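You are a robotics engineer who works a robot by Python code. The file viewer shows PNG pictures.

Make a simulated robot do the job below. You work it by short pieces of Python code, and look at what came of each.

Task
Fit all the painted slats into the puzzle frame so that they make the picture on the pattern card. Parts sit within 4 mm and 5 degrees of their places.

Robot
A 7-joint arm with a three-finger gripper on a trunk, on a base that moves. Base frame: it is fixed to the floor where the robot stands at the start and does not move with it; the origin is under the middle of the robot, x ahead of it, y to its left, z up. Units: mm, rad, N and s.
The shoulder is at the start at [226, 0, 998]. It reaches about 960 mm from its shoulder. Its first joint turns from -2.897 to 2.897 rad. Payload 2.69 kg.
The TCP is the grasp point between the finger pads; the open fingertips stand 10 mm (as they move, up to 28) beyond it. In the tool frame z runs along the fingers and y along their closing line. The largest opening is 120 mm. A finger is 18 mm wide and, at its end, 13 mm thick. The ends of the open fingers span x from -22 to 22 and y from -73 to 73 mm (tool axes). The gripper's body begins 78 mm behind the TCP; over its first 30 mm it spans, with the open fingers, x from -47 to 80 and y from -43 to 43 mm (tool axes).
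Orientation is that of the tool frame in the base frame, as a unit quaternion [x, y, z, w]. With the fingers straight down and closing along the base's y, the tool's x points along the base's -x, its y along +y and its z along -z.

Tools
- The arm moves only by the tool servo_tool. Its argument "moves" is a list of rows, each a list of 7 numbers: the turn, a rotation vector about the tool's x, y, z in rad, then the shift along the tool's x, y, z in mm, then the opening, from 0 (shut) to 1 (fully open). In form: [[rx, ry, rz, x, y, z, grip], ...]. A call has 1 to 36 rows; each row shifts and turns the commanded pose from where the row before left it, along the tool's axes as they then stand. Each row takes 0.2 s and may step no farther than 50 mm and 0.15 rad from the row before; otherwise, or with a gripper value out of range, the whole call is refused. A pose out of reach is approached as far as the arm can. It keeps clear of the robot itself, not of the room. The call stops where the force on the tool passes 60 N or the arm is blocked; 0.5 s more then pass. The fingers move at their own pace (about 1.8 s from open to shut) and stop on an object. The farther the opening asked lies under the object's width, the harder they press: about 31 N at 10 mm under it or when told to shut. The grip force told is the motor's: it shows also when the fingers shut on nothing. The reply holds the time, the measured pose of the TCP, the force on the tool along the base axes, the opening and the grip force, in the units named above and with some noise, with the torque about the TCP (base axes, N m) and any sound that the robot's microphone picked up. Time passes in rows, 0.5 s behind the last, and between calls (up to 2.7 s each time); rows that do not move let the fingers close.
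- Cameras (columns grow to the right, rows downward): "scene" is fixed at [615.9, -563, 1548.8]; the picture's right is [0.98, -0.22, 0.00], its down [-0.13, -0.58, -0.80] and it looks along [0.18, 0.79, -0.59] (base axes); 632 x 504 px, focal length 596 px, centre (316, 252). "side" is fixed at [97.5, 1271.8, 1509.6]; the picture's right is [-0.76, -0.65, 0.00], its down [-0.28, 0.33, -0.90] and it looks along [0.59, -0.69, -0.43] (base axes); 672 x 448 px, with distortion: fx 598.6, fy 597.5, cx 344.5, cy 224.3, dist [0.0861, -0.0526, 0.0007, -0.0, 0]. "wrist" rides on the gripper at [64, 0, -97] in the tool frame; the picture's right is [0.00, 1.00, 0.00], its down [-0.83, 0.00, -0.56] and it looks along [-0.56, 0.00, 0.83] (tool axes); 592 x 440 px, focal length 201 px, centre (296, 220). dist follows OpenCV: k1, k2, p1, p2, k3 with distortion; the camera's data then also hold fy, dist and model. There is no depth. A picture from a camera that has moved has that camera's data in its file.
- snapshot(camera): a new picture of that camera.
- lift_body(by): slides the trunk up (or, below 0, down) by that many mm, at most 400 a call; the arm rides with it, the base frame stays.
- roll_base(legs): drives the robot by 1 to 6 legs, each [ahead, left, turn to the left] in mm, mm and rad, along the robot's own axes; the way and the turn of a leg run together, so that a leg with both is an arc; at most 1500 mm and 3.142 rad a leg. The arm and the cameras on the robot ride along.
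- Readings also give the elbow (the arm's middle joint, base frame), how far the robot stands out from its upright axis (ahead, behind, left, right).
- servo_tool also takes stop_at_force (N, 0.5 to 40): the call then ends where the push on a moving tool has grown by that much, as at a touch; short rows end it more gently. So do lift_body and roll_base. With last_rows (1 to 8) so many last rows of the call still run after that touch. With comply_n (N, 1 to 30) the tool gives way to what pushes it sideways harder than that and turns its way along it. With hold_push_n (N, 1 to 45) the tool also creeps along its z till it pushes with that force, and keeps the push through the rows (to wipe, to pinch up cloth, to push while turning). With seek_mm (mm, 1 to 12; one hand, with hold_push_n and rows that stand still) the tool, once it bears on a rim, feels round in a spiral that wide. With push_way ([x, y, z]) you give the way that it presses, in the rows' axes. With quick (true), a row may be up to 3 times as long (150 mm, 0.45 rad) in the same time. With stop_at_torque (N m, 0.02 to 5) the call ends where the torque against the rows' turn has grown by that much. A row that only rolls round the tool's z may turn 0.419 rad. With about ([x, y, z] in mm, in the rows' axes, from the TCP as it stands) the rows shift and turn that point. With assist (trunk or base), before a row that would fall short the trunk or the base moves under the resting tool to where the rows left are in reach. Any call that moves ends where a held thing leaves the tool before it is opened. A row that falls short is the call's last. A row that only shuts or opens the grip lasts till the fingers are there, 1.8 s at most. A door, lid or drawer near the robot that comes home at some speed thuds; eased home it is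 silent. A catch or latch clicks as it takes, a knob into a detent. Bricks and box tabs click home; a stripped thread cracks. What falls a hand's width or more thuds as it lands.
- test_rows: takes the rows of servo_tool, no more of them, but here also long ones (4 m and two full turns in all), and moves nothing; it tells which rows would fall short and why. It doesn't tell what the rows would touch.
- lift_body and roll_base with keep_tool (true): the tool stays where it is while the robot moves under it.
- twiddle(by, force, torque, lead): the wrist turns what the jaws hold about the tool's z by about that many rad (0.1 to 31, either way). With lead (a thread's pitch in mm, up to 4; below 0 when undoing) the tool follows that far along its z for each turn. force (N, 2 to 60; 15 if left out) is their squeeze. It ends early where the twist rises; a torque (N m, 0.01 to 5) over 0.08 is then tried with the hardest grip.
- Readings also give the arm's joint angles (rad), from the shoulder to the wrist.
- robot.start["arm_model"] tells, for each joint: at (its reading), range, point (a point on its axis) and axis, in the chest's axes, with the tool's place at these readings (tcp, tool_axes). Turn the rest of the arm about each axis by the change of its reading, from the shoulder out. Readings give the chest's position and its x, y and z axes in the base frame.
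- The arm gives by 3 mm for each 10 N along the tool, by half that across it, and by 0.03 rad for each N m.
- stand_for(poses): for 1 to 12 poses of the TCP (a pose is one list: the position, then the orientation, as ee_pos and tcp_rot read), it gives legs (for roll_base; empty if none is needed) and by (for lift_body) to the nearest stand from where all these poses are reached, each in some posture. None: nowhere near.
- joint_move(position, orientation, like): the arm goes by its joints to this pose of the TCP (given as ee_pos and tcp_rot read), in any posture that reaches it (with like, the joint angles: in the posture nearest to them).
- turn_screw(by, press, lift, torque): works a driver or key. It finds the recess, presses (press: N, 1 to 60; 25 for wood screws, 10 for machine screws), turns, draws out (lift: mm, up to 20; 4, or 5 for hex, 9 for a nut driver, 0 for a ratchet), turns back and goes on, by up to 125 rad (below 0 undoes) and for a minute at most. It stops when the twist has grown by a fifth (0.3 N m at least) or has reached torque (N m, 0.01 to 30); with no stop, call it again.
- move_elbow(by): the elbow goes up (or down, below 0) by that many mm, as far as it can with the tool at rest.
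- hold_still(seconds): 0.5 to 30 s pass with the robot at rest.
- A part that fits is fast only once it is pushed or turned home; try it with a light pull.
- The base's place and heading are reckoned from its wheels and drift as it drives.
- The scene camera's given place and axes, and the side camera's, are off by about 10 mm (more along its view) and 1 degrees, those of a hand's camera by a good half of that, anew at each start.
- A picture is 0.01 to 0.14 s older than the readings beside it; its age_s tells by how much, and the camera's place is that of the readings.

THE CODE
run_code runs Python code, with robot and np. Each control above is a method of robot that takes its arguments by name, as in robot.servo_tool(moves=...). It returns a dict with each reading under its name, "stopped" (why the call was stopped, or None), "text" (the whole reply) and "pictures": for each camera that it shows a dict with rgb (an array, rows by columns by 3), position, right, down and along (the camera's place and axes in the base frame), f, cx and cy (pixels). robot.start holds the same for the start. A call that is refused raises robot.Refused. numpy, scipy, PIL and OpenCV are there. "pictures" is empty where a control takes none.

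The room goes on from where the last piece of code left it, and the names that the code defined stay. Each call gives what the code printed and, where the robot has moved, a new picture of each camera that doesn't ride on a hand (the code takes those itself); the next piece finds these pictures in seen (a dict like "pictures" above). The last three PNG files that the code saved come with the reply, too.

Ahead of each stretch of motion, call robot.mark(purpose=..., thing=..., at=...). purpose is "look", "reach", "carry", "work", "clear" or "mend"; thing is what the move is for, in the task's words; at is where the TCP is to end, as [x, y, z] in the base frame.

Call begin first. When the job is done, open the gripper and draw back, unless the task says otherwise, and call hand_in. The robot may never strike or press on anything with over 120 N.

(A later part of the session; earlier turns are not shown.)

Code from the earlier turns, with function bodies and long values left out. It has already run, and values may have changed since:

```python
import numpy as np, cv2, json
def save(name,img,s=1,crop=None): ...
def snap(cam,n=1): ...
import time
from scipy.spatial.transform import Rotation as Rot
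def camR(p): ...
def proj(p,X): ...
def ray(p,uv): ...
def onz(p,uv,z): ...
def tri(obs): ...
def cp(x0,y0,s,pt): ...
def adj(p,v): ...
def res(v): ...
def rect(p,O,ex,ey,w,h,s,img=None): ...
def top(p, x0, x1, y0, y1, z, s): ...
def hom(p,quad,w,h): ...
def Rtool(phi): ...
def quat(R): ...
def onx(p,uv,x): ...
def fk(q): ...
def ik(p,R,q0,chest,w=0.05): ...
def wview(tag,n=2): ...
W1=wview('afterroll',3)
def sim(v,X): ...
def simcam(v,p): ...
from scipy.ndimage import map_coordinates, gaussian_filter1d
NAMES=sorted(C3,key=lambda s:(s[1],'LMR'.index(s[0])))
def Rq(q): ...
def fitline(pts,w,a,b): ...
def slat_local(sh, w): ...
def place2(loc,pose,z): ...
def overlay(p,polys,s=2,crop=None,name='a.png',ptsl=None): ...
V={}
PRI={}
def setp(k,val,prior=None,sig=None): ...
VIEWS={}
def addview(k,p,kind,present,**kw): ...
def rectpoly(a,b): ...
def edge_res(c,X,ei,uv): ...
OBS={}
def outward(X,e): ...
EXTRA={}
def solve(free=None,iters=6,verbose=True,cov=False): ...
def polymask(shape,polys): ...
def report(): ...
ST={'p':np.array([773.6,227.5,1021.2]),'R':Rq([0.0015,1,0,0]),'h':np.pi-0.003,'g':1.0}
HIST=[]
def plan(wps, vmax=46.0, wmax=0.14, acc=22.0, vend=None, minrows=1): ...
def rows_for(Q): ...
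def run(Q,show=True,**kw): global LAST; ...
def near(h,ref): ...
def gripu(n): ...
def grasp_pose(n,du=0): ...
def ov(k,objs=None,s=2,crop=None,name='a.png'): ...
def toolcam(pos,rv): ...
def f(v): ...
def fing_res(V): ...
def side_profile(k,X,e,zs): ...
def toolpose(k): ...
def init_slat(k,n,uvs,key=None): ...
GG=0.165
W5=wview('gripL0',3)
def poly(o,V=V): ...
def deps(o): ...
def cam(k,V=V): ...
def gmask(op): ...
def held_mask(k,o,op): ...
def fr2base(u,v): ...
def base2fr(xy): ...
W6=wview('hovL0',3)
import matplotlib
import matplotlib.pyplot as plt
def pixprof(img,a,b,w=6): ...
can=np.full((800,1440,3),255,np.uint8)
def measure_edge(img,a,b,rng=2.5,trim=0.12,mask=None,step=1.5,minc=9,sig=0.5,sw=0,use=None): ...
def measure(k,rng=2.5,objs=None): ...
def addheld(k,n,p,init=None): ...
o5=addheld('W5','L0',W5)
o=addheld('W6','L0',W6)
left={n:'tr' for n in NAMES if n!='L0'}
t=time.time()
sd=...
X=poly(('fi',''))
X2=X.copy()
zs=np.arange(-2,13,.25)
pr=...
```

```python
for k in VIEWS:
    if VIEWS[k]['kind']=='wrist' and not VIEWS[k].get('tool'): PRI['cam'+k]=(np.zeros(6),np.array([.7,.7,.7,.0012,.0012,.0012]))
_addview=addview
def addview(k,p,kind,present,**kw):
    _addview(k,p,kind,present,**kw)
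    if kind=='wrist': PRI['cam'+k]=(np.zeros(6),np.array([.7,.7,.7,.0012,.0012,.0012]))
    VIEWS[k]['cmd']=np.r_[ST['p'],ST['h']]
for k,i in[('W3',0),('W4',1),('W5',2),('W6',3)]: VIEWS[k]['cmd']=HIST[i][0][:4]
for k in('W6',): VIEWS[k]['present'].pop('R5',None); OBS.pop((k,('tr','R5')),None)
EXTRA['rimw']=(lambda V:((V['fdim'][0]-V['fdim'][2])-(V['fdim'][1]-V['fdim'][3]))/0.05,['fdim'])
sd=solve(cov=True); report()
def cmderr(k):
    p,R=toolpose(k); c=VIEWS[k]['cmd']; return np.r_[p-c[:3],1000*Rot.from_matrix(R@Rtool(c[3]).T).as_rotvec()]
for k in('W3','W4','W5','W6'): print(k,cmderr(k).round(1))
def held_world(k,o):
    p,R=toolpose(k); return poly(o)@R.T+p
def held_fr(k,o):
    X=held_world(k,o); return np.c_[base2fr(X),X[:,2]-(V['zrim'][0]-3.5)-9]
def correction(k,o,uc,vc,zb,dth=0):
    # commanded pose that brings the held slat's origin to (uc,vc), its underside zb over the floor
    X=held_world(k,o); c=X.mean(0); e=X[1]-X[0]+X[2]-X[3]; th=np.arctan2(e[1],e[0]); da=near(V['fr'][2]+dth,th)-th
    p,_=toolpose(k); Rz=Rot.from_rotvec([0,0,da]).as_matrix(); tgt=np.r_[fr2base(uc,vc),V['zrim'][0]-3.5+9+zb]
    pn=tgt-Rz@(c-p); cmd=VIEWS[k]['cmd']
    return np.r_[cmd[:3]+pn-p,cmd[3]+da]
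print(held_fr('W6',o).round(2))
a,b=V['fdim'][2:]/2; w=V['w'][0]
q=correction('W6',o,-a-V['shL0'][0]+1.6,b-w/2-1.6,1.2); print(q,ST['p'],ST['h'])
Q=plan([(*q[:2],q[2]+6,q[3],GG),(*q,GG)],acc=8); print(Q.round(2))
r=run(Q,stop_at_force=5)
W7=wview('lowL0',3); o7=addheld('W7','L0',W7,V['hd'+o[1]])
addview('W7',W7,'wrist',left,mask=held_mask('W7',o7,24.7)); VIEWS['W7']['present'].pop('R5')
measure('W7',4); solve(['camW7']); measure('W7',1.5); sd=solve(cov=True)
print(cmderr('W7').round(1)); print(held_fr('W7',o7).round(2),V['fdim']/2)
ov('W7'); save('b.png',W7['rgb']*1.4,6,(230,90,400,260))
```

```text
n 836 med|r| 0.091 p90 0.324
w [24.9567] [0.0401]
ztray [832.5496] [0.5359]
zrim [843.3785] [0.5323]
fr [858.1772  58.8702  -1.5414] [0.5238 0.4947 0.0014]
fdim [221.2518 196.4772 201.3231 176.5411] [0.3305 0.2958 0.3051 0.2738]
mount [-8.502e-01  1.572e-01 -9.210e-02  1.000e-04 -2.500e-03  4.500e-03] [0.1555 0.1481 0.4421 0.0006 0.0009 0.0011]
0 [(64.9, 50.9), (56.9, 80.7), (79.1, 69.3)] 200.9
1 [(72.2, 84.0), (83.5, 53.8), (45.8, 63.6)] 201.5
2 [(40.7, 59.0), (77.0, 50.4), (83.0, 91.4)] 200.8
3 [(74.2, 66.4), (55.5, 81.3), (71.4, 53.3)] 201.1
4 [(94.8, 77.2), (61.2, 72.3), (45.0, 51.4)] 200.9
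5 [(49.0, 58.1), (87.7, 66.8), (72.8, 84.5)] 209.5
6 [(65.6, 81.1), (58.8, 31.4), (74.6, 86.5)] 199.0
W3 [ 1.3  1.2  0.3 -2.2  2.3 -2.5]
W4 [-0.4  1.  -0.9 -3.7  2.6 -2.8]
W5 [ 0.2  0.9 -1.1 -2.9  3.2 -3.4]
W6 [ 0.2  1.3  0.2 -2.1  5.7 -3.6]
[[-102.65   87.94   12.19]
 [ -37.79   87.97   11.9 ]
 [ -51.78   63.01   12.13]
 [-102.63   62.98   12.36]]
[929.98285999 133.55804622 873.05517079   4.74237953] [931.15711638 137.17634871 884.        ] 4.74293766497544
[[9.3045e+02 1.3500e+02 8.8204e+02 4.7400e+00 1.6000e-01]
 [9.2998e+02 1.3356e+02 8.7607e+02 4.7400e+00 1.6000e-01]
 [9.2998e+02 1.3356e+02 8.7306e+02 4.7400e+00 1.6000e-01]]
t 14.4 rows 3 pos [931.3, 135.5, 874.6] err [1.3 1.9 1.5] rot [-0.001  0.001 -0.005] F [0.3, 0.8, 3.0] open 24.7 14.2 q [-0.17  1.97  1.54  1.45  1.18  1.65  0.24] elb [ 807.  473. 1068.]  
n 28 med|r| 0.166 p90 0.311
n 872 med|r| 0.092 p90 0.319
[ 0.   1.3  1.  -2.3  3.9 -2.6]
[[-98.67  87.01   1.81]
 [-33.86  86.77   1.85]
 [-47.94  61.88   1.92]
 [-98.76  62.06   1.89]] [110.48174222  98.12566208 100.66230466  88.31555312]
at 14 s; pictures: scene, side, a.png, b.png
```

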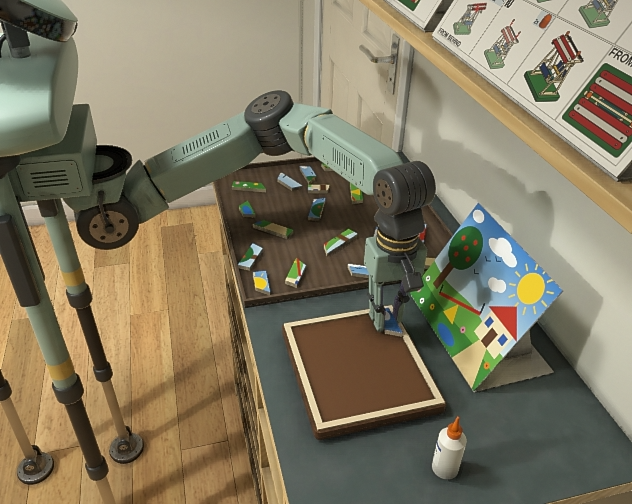

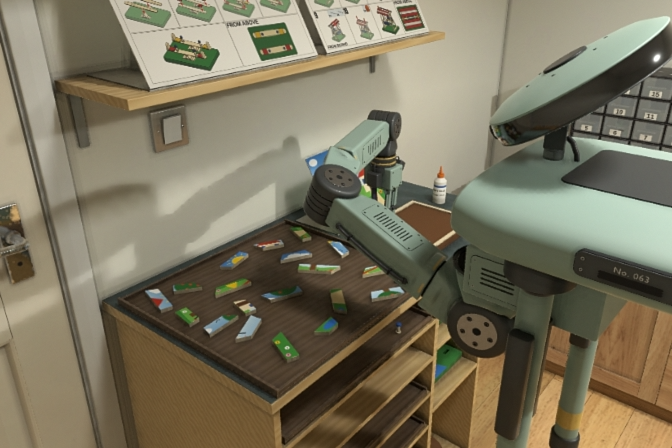

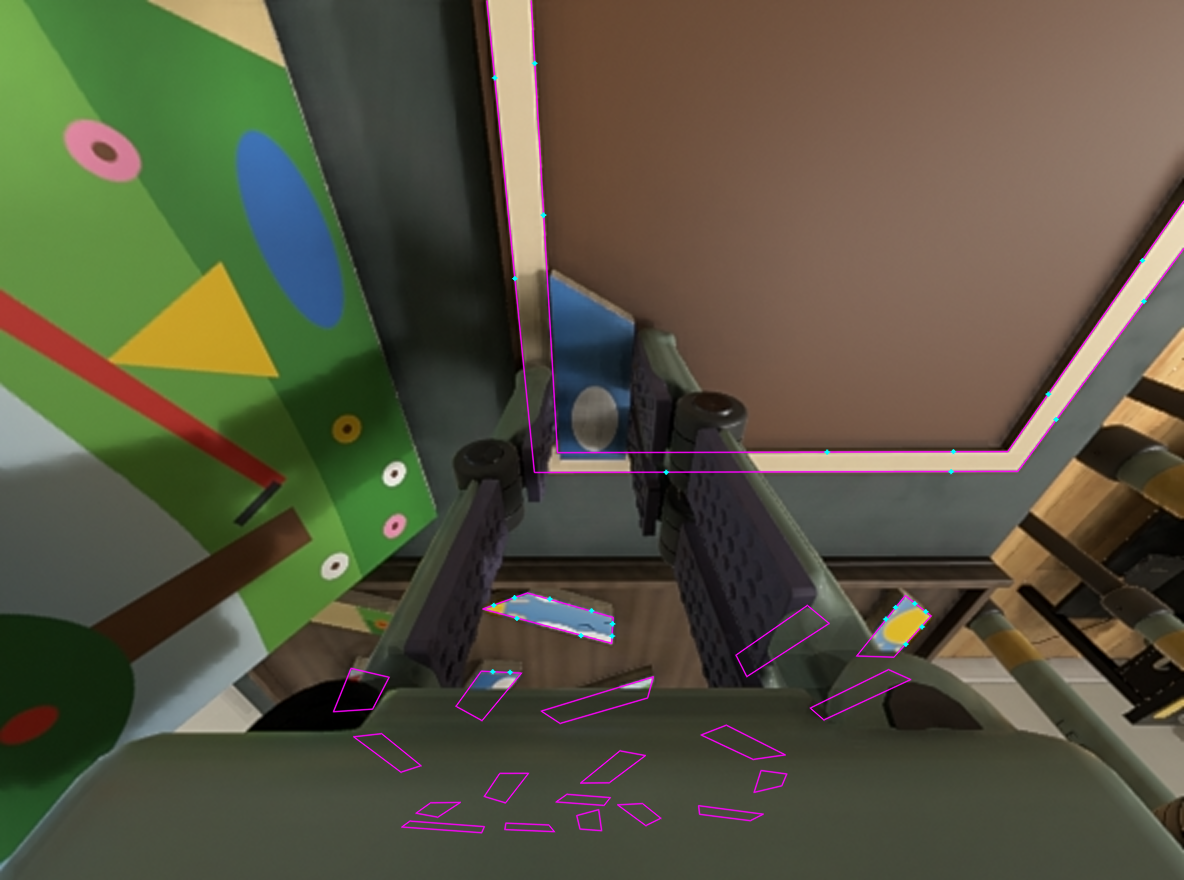

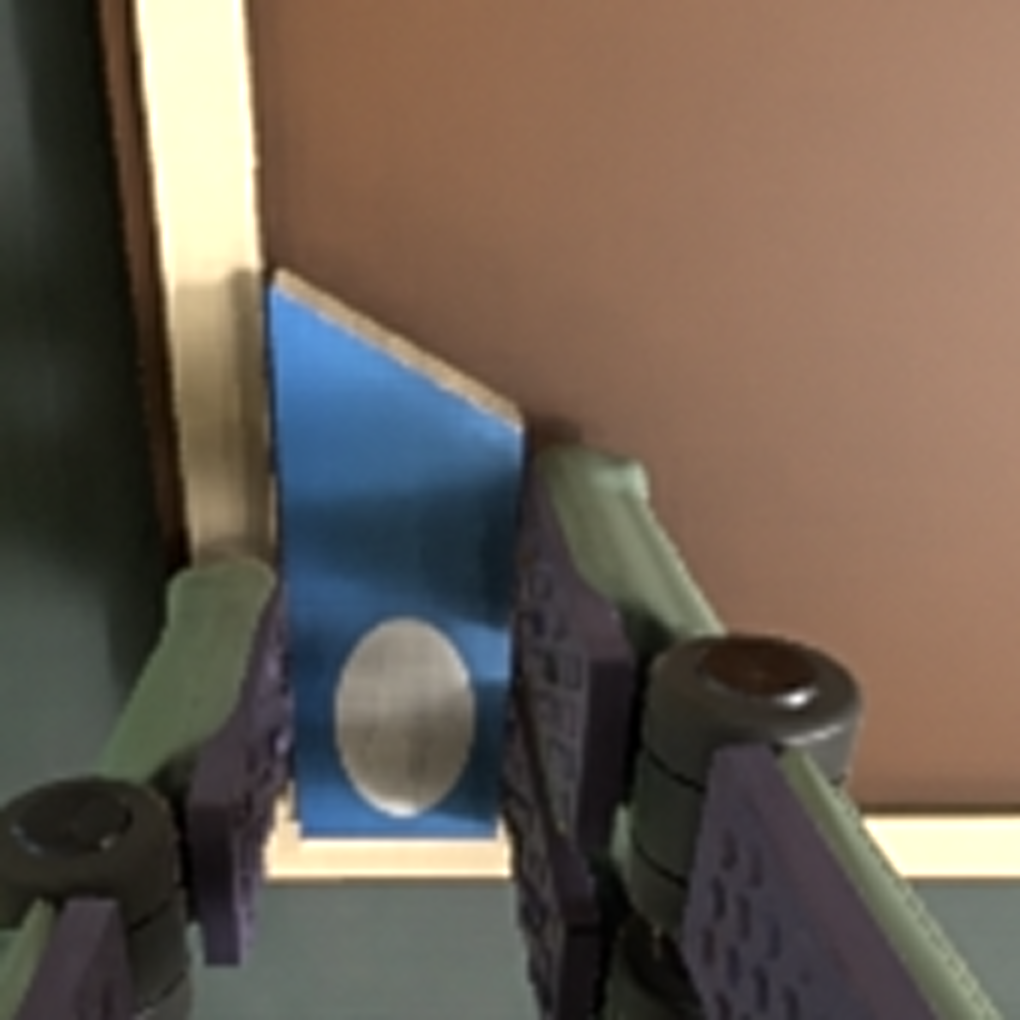

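```python
print(LAST['text'])
r=robot.hold_still(seconds=0.6); print(r['text'])
W7b=wview('lowL0b',3); print(W7b['position'],W7['position'],W7b['right'],W7['right'])
save('a.png',np.hstack([W7['rgb'][120:250,245:345],W7b['rgb'][120:250,245:345]])*1.5,7)
save('b.png',snap('scene',4)['rgb']*1.2,14,(355,290,425,350))
```

```text
clock: 14.4
ee_pos: [931.3, 135.5, 874.6]
tcp_rot: [0.716, -0.698, 0.0, 0.001]
wrist_force: [0.3, 0.8, 3.0]
torque: [0.02, -0.05, -0.07]
opening: 24.7
grasp_force: 14.2
joint angles: [-0.171, 1.97, 1.539, 1.447, 1.175, 1.648, 0.243]
elbow: [806.8, 472.9, 1067.8]
joints allow a turn about the tool's z of: [2.793, -3.316]
trunk travel left (down, up): [-505.0, 108.0]
robot x, y, heading: [245.9, 448.8, -0.003]
stands out: [731.0, 306.0, 306.0, 402.0]
chest position: [371.2, 451.0, 926.7]
chest axes: [[1.0, -0.0018, 0.0002], [0.0018, 1.0, -0.0001], [-0.0002, 0.0001, 1.0]]
clock: 15.0
ee_pos: [931.3, 135.5, 874.6]
tcp_rot: [0.716, -0.698, 0.0, 0.001]
wrist_force: [-0.4, 0.4, 2.1]
mean force: [-0.15, -0.08, 2.9]
torque: [0.06, -0.06, 0.0]
opening: 24.7
grasp_force: 15.2
joint angles: [-0.171, 1.97, 1.539, 1.445, 1.175, 1.648, 0.243]
elbow: [806.8, 472.9, 1067.8]
trunk travel left (down, up): [-505.0, 108.0]
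robot x, y, heading: [245.9, 448.8, -0.003]
stands out: [731.0, 306.0, 306.0, 402.0]
chest position: [371.2, 451.0, 926.6]
chest axes: [[1.0, -0.0017, 0.0002], [0.0017, 1.0, -0.0001], [-0.0002, 0.0001, 1.0]]
[931.   71.6 970.6] [931.   71.6 970.6] [-0.9994 -0.0333  0.0042] [-0.9994 -0.0333  0.0043]
at 15 s; pictures: scene, side, a.png, b.png
```

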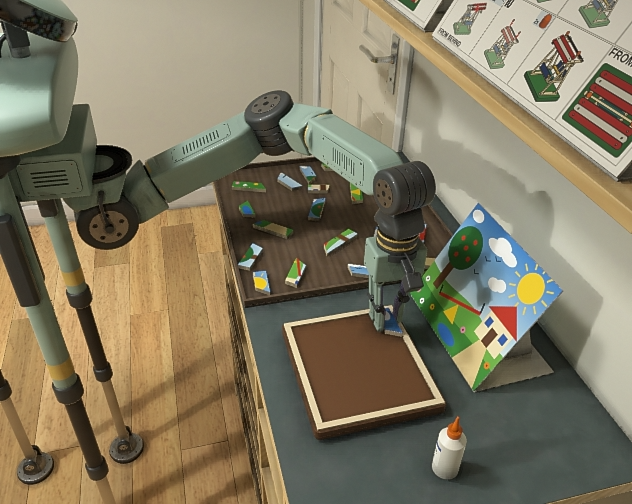

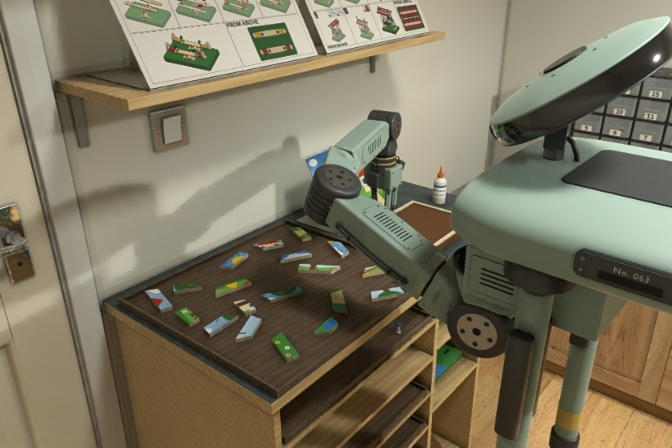

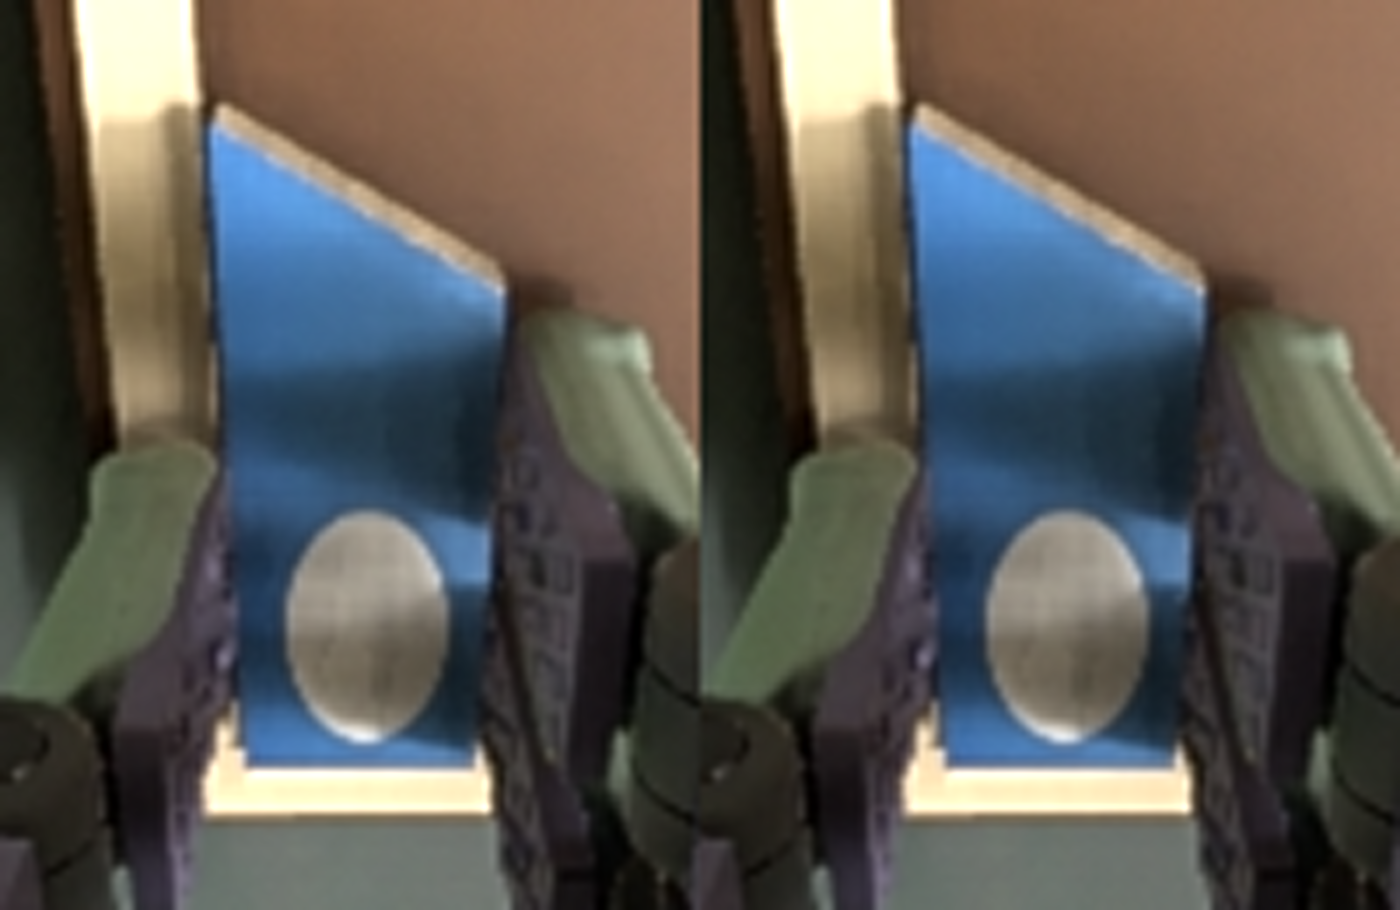

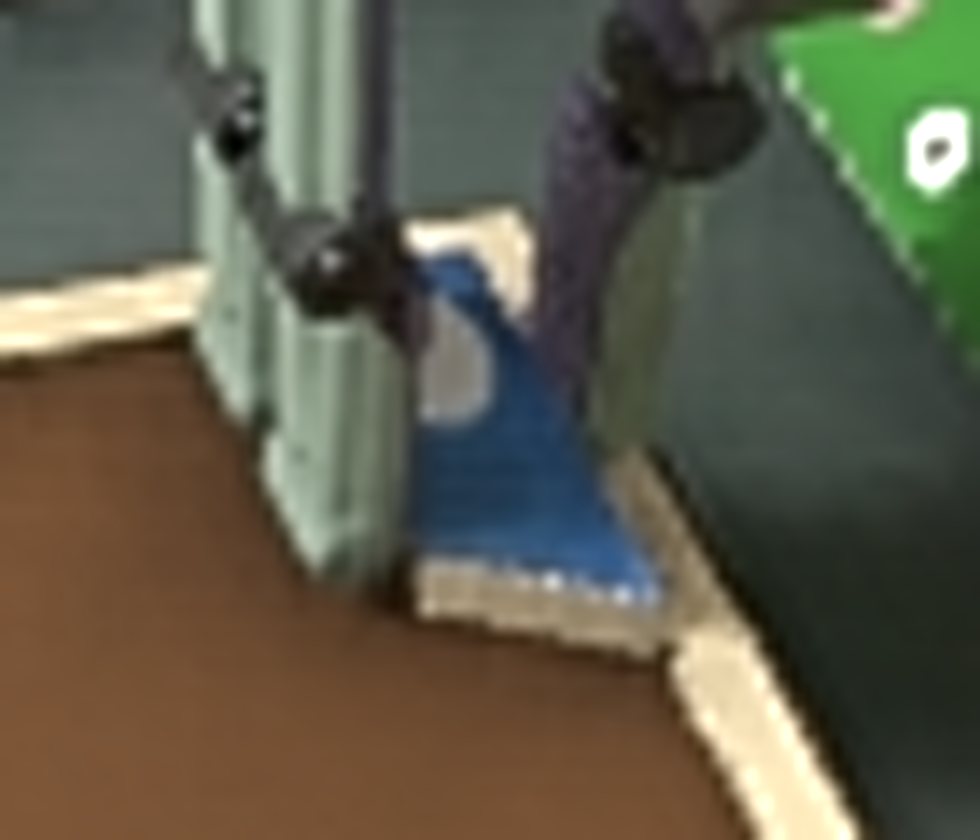

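```python
def look(k,n=None,init=None,present=None,op=None,placed=True,nsn=2,full=False):
    W=wview(k,nsn); op=LAST['opening']; o=None
    if n: o=addheld(k,n,W,init); mask=held_mask(k,o,op)
    else: mask=gmask(op)
    addview(k,W,'wrist',present if present is not None else {},mask=mask)
    measure(k,4); solve(['cam'+k],verbose=False); measure(k,2); solve(['cam'+k],verbose=False); measure(k,1.5); solve(['cam'+k],verbose=False)
    return o
a,b=V['fdim'][2:]/2; w=V['w'][0]
q=correction('W7',o7,-a-V['shL0'][0]-0.3,b-w/2+0.3,1.87); q[2]=ST['p'][2]+1.0; print(q-np.r_[ST['p'],ST['h']])
r=run([(*((q[:2]+ST['p'][:2])/2),q[2],q[3],GG),(*q,GG),(*q,GG),(*q,GG)],stop_at_force=6); print(r['torque'],r.get('mean force'))
o8=look('W8','L0',V['hd'+o7[1]],{n:'tr' for n in('M1','R1')})
print(cmderr('W8').round(1)); print(held_fr('W8',o8).round(2),V['fdim']/2, V['hd'+o8[1]].round(3))
save('a.png',np.hstack([W7['rgb'][120:250,245:345],VIEWS['W8']['p']['rgb'][120:250,245:345]])*1.5,7)
```

```text
[1.63521097 2.29267037 1.         0.00360161]
t 16.0 rows 4 pos [931.6, 136.5, 874.3] err [-0.   0.6  0.2] rot [-0.004  0.004  0.003] F [-0.7, -1.3, 2.5] open 24.7 14.7 q [-0.18  1.97  1.54  1.45  1.17  1.65  0.24] elb [ 804.  473. 1071.]  
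[0.01, -0.02, -0.02] [-1.0, -0.78, 2.57]
[-0.5  1.1  0.  -3.2  3.   1.5]
[[-100.89   87.8     1.91]
 [ -36.08   88.43    1.94]
 [ -49.82   63.34    2.05]
 [-100.65   62.85    2.03]] [110.48174222  98.12566208 100.66230466  88.31555312] [ 3.8480e+00 -8.3000e-02  2.3079e+01 -2.0000e-03 -3.0000e-03 -2.0000e-03]
at 16 s; pictures: scene, side, a.png
```

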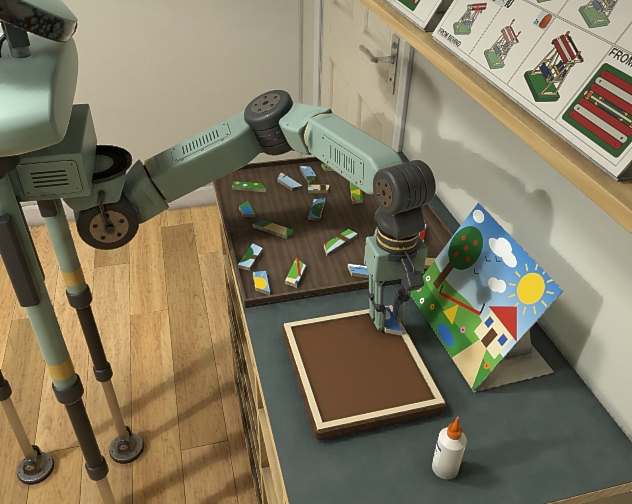

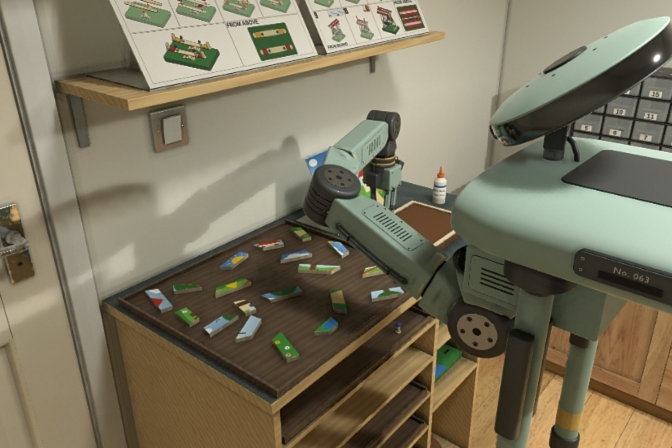

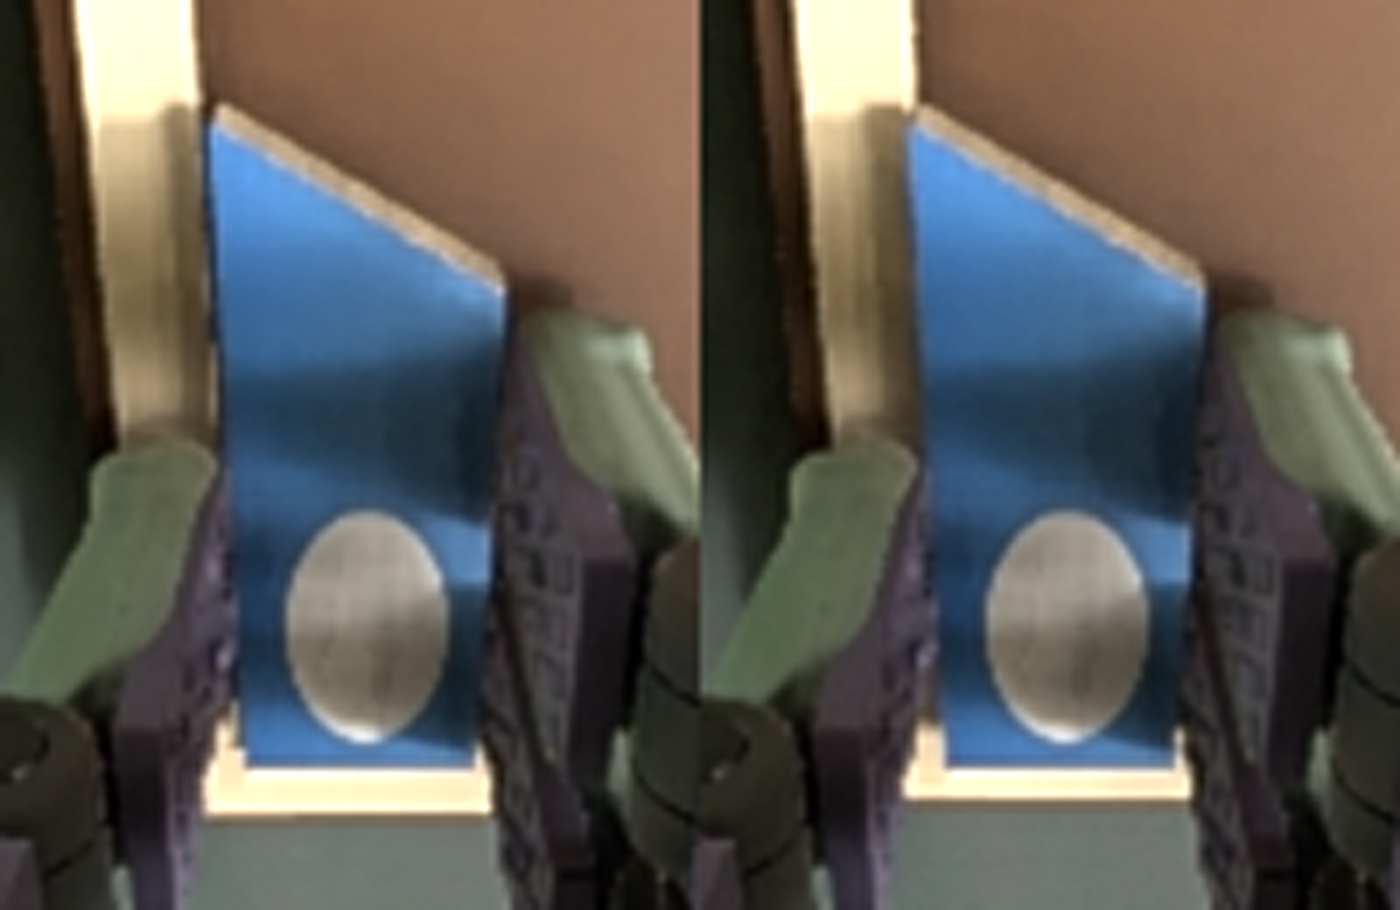

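```python
robot.mark(purpose='clear',thing='painted slat, row 1 left',at=[*ST['p']])
q=np.r_[ST['p'],ST['h']]
r=run([(*q,0.25),(*q,0.25),(*q,0.25)]); print(r['torque'],r.get('mean force'))
setp('zpl',V['zrim'][0]+5.5,sig=3)
X=held_world('W8',o8); e=X[1]-X[0]+X[2]-X[3]
setp('plL0',[*X.mean(0)[:2],np.arctan2(e[1],e[0])],sig=[2,2,.05])
look('W9',None,present={'M1':'tr','R1':'tr','L0':'pl'})
solve(['camW9','plL0','zpl']); measure('W9',1.5); sd=solve(cov=True)
print(V['zpl']-V['zrim'],sd['zpl'],base2fr(poly(('pl','L0'))).round(2),V['fdim']/2)
print(cmderr('W9').round(1),toolpose('W9')[0]-[0,0,V['zrim'][0]])
o9=addheld('W9','L0',VIEWS['W9']['p'],V['hd'+o8[1]]); print(V['hd'+o9[1]].round(3))
save('a.png',np.hstack([VIEWS['W8']['p']['rgb'][120:250,245:345],VIEWS['W9']['p']['rgb'][120:250,245:345]])*1.5,7)
```

```text
t 17.0 rows 3 pos [931.4, 136.7, 874.2] err [-0.2  0.8  0.1] rot [-0.003  0.003  0.003] F [-0.5, -0.2, 2.7] open 30.0 0.1 q [-0.18  1.97  1.54  1.45  1.18  1.65  0.24] elb [ 804.  472. 1069.]  
[-0.01, -0.04, 0.0] [-1.02, -0.62, 2.59]
n 34 med|r| 0.124 p90 0.223
n 940 med|r| 0.092 p90 0.308
[4.92274313] [0.52453447] [[-100.74   87.98]
 [ -35.97   87.85]
 [ -50.04   62.93]
 [-100.78   63.02]] [110.37848492  98.02317656 100.64093058  88.30001033]
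[-1.2  1.5 -0.2 -2.8  1.7  1.2] [930.40259209 137.38956185  30.17598762]
[4.3760e+00 1.7000e-02 2.4649e+01 0.0000e+00 9.0000e-03 8.0000e-03]
at 17 s; pictures: scene, side, a.png
```

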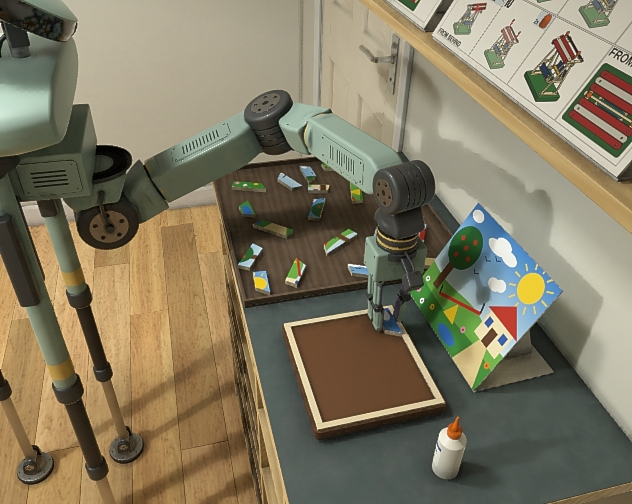

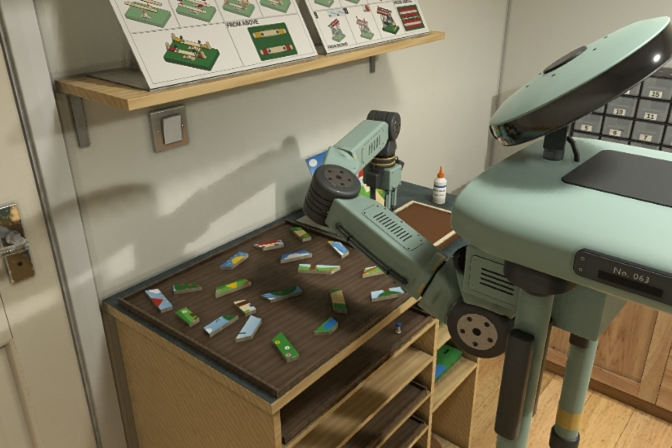

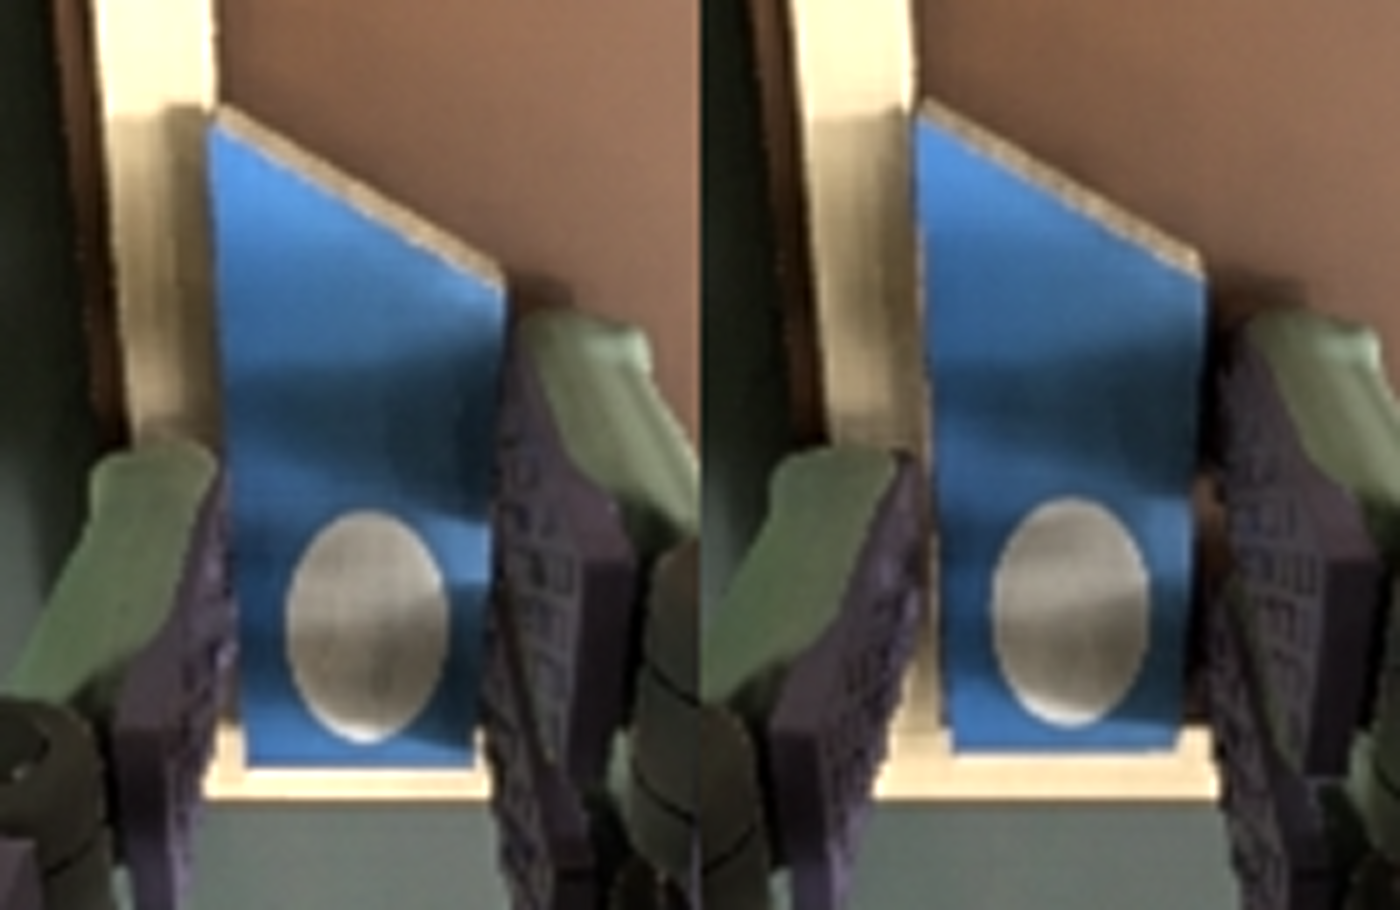

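```python
robot.mark(purpose='clear',thing='painted slat, row 1 left',at=[*ST['p'][:2],898])
r=run(plan([(*ST['p'][:2],898,ST['h'],0.28)],acc=16))
PLACED={'L0':'L0'}   # name -> key of its latest pose
INTRAY=[n for n in NAMES if n!='L0']
ZTIP=30.3
chest=np.array(r['chest position']); qf=np.array(r['joint angles'])
def q7guess(xy,h):
    sh=chest[:2]+[100,0]; d=np.asarray(xy)-sh; D=np.linalg.norm(d); l1,l2=338,352
    a=np.arccos(np.clip((D*D+l2*l2-l1*l1)/(2*D*l2),-1,1)); return np.arctan2(d[1],d[0])-a+2*np.pi-h-0.08
def segdist(P,A,B):
    d=B-A; t=np.clip(((P-A)@d)/(d@d),0,1); return np.linalg.norm(P-A-t[:,None]*d,axis=1)
def polydist(A,B):
    return min(min(segdist(A,B[i],B[(i+1)%len(B)]).min() for i in range(len(B))),min(segdist(B,A[i],A[(i+1)%len(A)]).min() for i in range(len(A))))
def finger_boxes(xy,h,op):
    return [place2(np.array([[-9,op/2],[9,op/2],[9,op/2+14],[-9,op/2+14]]),[*xy,h],0)[:,:2],place2(np.array([[-22,-op/2],[22,-op/2],[22,-op/2-14],[-22,-op/2-14]]),[*xy,h],0)[:,:2]]
for n in INTRAY:
    xy,h=grasp_pose(n); h0=near(h,q7guess(xy,0)); fb=finger_boxes(xy,h0,37)
    dmin=min((polydist(f,poly(('tr',m))[:,:2]),m) for f in fb for m in INTRAY if m!=n)
    print(n,xy.round(),round(np.degrees(h0)),'q7',round(q7guess(xy,h0),2),'finger gap',round(dmin[0],1),dmin[1],'xmin',round(np.vstack(fb)[:,0].min()),'xmax',round(np.vstack(fb)[:,0].max()),'ymin',round(np.vstack(fb)[:,1].min()),'ymax',round(np.vstack(fb)[:,1].max()))
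save('a.png',top(cam('W1')|{'rgb':W1['rgb']},660,1180,220,800,833.5,2))
```

```text
t 18.1 rows 3 pos [931.8, 136.8, 897.4] err [ 0.2  0.9 -0.6] rot [-0.003  0.003  0.003] F [-0.2, 0.1, -0.1] open 32.7 0.0 q [-0.17  2.    1.52  1.41  1.15  1.68  0.26] elb [ 798.  469. 1077.]  
M0 [1000.  382.] 244 q7 1.14 finger gap 14.3 L4 xmin 961 xmax 1033 ymin 360 ymax 416
R0 [1094.  487.] 285 q7 0.86 finger gap 53.0 R3 xmin 1057 xmax 1128 ymin 458 ymax 504
L1 [899. 520.] 427 q7 -1.95 finger gap 40.8 M5 xmin 866 xmax 938 ymin 487 ymax 541
M1 [943. 288.] 336 q7 -0.73 finger gap 38.4 M0 xmin 910 xmax 964 ymin 250 ymax 322
R1 [739. 305.] 88 q7 3.1 finger gap 12.2 M4 xmin 707 xmax 773 ymin 282 ymax 326
L2 [1085.  642.] 237 q7 2.01 finger gap 14.0 R2 xmin 1046 xmax 1117 ymin 617 ymax 678
M2 [918. 683.] 455 q7 -1.99 finger gap 12.3 L5 xmin 885 xmax 952 ymin 663 ymax 708
R2 [1082.  703.] 526 q7 -2.87 finger gap 3.9 L2 xmin 1065 xmax 1111 ymin 669 ymax 739
L3 [731. 379.] 419 q7 -2.5 finger gap 15.5 R1 xmin 699 xmax 770 ymin 343 ymax 404
M3 [863. 649.] 477 q7 -2.51 finger gap 7.2 M2 xmin 830 xmax 902 ymin 626 ymax 683
R3 [1085.  379.] 243 q7 1.39 finger gap 33.1 M0 xmin 1046 xmax 1118 ymin 356 ymax 413
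L4 [922. 398.] 214 q7 1.53 finger gap 31.9 M0 xmin 885 xmax 947 ymin 366 ymax 437
M4 [808. 310.] 242 q7 0.61 finger gap 16.7 R1 xmin 769 xmax 840 ymin 286 ymax 345
R4 [923. 608.] 168 q7 2.82 finger gap 0.2 M2 xmin 906 xmax 952 ymin 574 ymax 644
L5 [990. 703.] 172 q7 3.08 finger gap 27.7 R2 xmin 971 xmax 1017 ymin 669 ymax 738
M5 [1004.  571.] 431 q7 -1.74 finger gap 30.2 R4 xmin 970 xmax 1042 ymin 540 ymax 590
R5 [1067.  291.] 159 q7 2.71 finger gap 28.2 R3 xmin 1047 xmax 1099 ymin 257 ymax 329
L6 [763. 653.] 340 q7 -0.12 finger gap 35.3 M6 xmin 731 xmax 782 ymin 615 ymax 686
M6 [747. 551.] 278 q7 0.61 finger gap 42.5 R6 xmin 712 xmax 781 ymin 525 ymax 570
R6 [797. 465.] 318 q7 -0.34 finger gap 37.5 L3 xmin 758 xmax 825 ymin 426 ymax 495
at 18 s; pictures: scene, side, a.png
```

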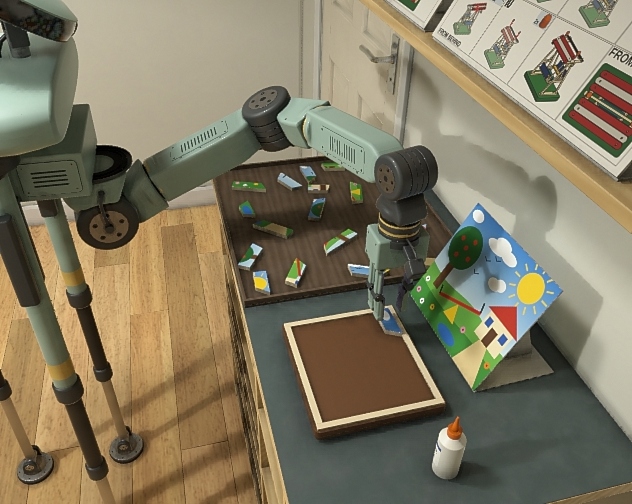

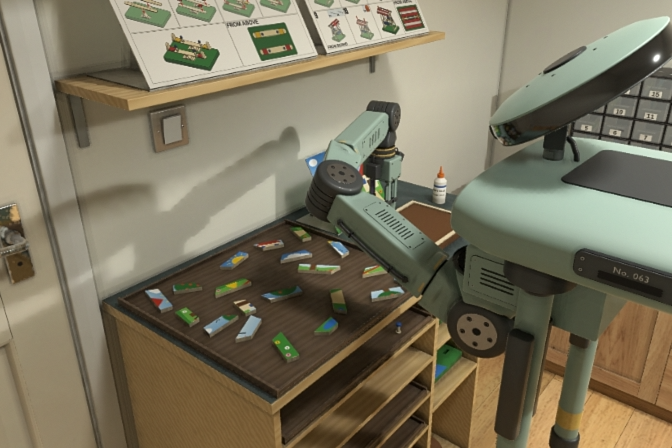

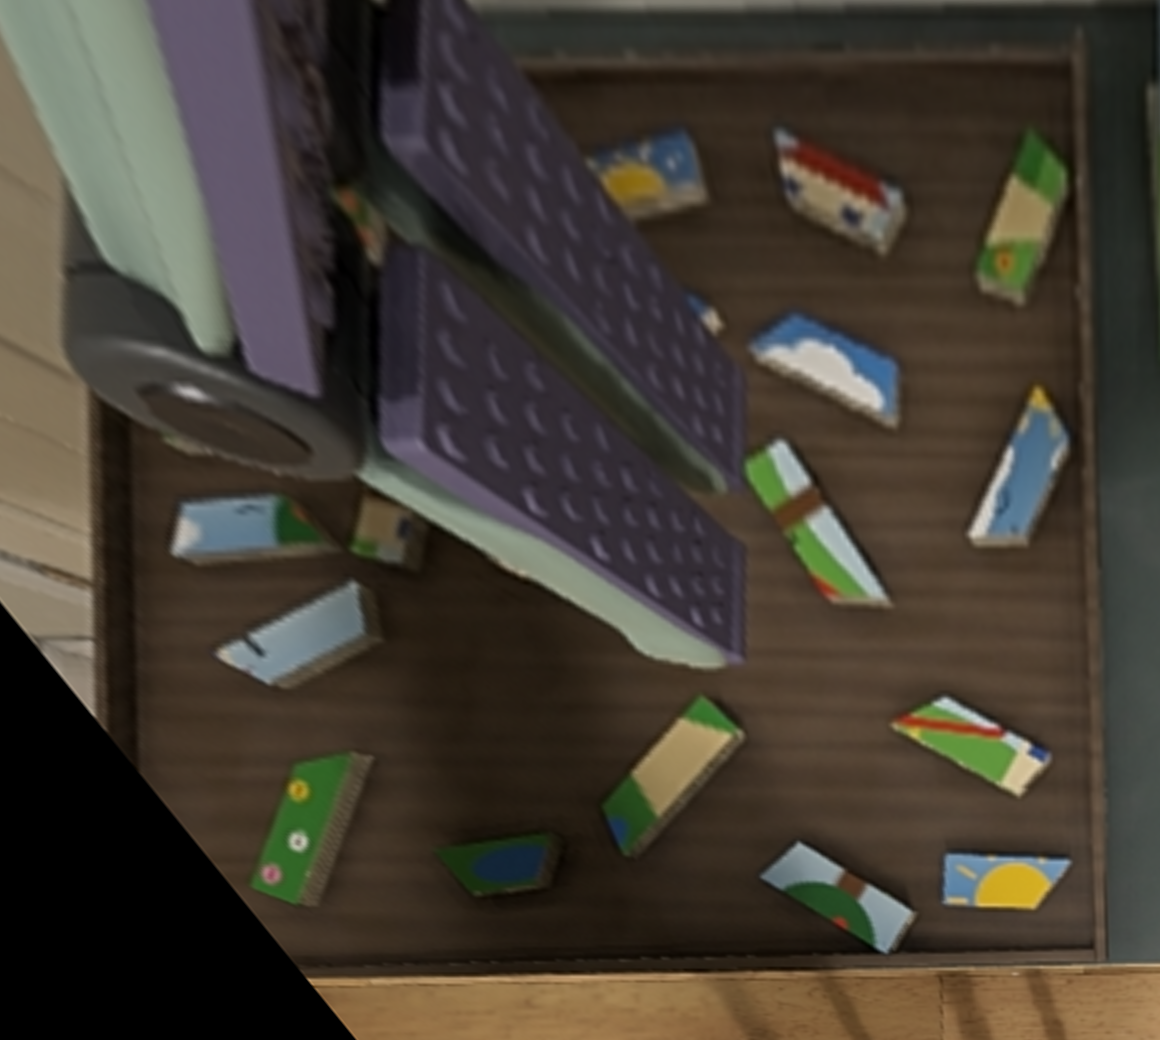

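```python
def hullmask(c,Xs,dz=-9.,dil=True):
    m=np.zeros((int(2*round(c['cy'])) if False else 440,592),np.uint8)
    for X in Xs:
        X=np.r_[X,X+[0,0,dz]]
        if ((X-c['position'])@c['along']).min()<15: continue
        uv=np.clip(proj(c,X),-3000,3000); cv2.fillPoly(m,[np.round(cv2.convexHull(uv.astype(np.float32))[:,0]).astype(np.int32)],1)
    return cv2.dilate(m,np.ones((7,7),np.uint8))>0
_measure=measure
def measure(k,rng=2.5,objs=None):
    vw=VIEWS[k]
    if objs is None: objs=vw.get('objs') or ([] if vw.get('noframe') else [('fo',''),('fi','')])+[(t,n) for n,t in vw['present'].items()]
    pls=[(t,n) for n,t in vw['present'].items() if t=='pl']
    if not pls or vw['kind']!='wrist': return _measure(k,rng,objs)
    base=vw['mask']; c=cam(k); hm={o:hullmask(c,[poly(o)],-6.) for o in pls}
    try:
        for o in objs:
            m=base.copy()
            if o[0]!='tr':
                for p_,h_ in hm.items():
                    if p_!=o: m|=h_
            vw['mask']=m; _measure(k,rng,[o])
    finally: vw['mask']=base
PRI['zpl']=(np.array([V['zrim'][0]+5.5]),np.array([3.]))
EXTRA['zpl']=(lambda V:(V['zpl'][0]-V['zrim'][0]-5.5)/0.3,['zpl','zrim'])
def nearslats(D=210):
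    return {n:'tr' for n in INTRAY if np.linalg.norm(V['tr'+n][:2]-ST['p'][:2])<D}
def fitq(k,o):
    if (k,o) not in OBS: return 'NO EDGES'
    E,U,Wt=OBS[(k,o)]; return sorted(set(E.tolist())),np.abs(edge_res(cam(k),poly(o),E,U)).max().round(2).item()
ZTOP=25.5   # slat top in the tool frame when gripped
ZTRAVEL=899.
def reach(n,du=0,dv=0,dh=0,op=37.,h=None,via=None,dry=False,zh=20):
    xy,h0=grasp_pose(n,du); h0=near(h0,q7guess(xy,0)) if h is None else near(h0,h)
    xy=xy+dv*np.array([-np.sin(h0),np.cos(h0)]); h1=h0+dh
    zg=V['ztray'][0]+ZTOP; p=ST['p']; g=op/120; d=xy-p[:2]; D=np.linalg.norm(d); e=d/D; H=ST['h']
    if via is None:
        via=[(*(p[:2]+e*min(60,D*.3)),ZTRAVEL+3,H+(h1-H)*min(60,D*.3)/D,g),(*(xy-e*min(45,D*.3)),ZTRAVEL-6,h1-(h1-H)*min(45,D*.3)/D*.7,g)]
    Q=plan(via+[(*xy,zg+zh,h1,g)],acc=16)
    t=robot.test_rows(moves=rows_for(Q))['text']
    if dry or 'every row is in reach' not in t: print(t); print(Q.round(2)); return None
    robot.mark(purpose='reach',thing=label(n),at=[*xy,zg])
    run(Q); k='r'+n; look(k,present=nearslats()); VIEWS[k]['noframe']=True
    solve(['cam'+k]+['tr'+m for m in VIEWS[k]['present']]+['sh'+n],verbose=False); measure(k,1.5); solve(['cam'+k]+['tr'+m for m in VIEWS[k]['present']]+['sh'+n],verbose=False)
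    print('fit',fitq(k,('tr',n)),'cmderr',cmderr(k).round(1),'camd',V['cam'+k][:3].round(1)); ov(k,[('tr',m) for m in VIEWS[k]['present']])
    return k
def label(n): return 'painted slat, row %d %s'%(int(n[1])+1,{'L':'left','M':'middle','R':'right'}[n[0]])
reach('M0')
```

```text
t 20.3 rows 9 pos [999.6, 383.4, 877.1] err [-0.1  1.2 -1.3] rot [-0.004 -0.     0.005] F [-0.7, -0.4, -0.5] open 36.5 0.1 q [-0.7   1.87  1.4   1.55  1.26  1.74  1.11] elb [ 758.  641. 1041.]  
fit ([0, 1, 2, 3], 0.17) cmderr [-0.3  1.  -1.8 -3.2 -1.3  2.8] camd [1.  1.  0.1]
at 20 s; pictures: scene, side, a.png
```

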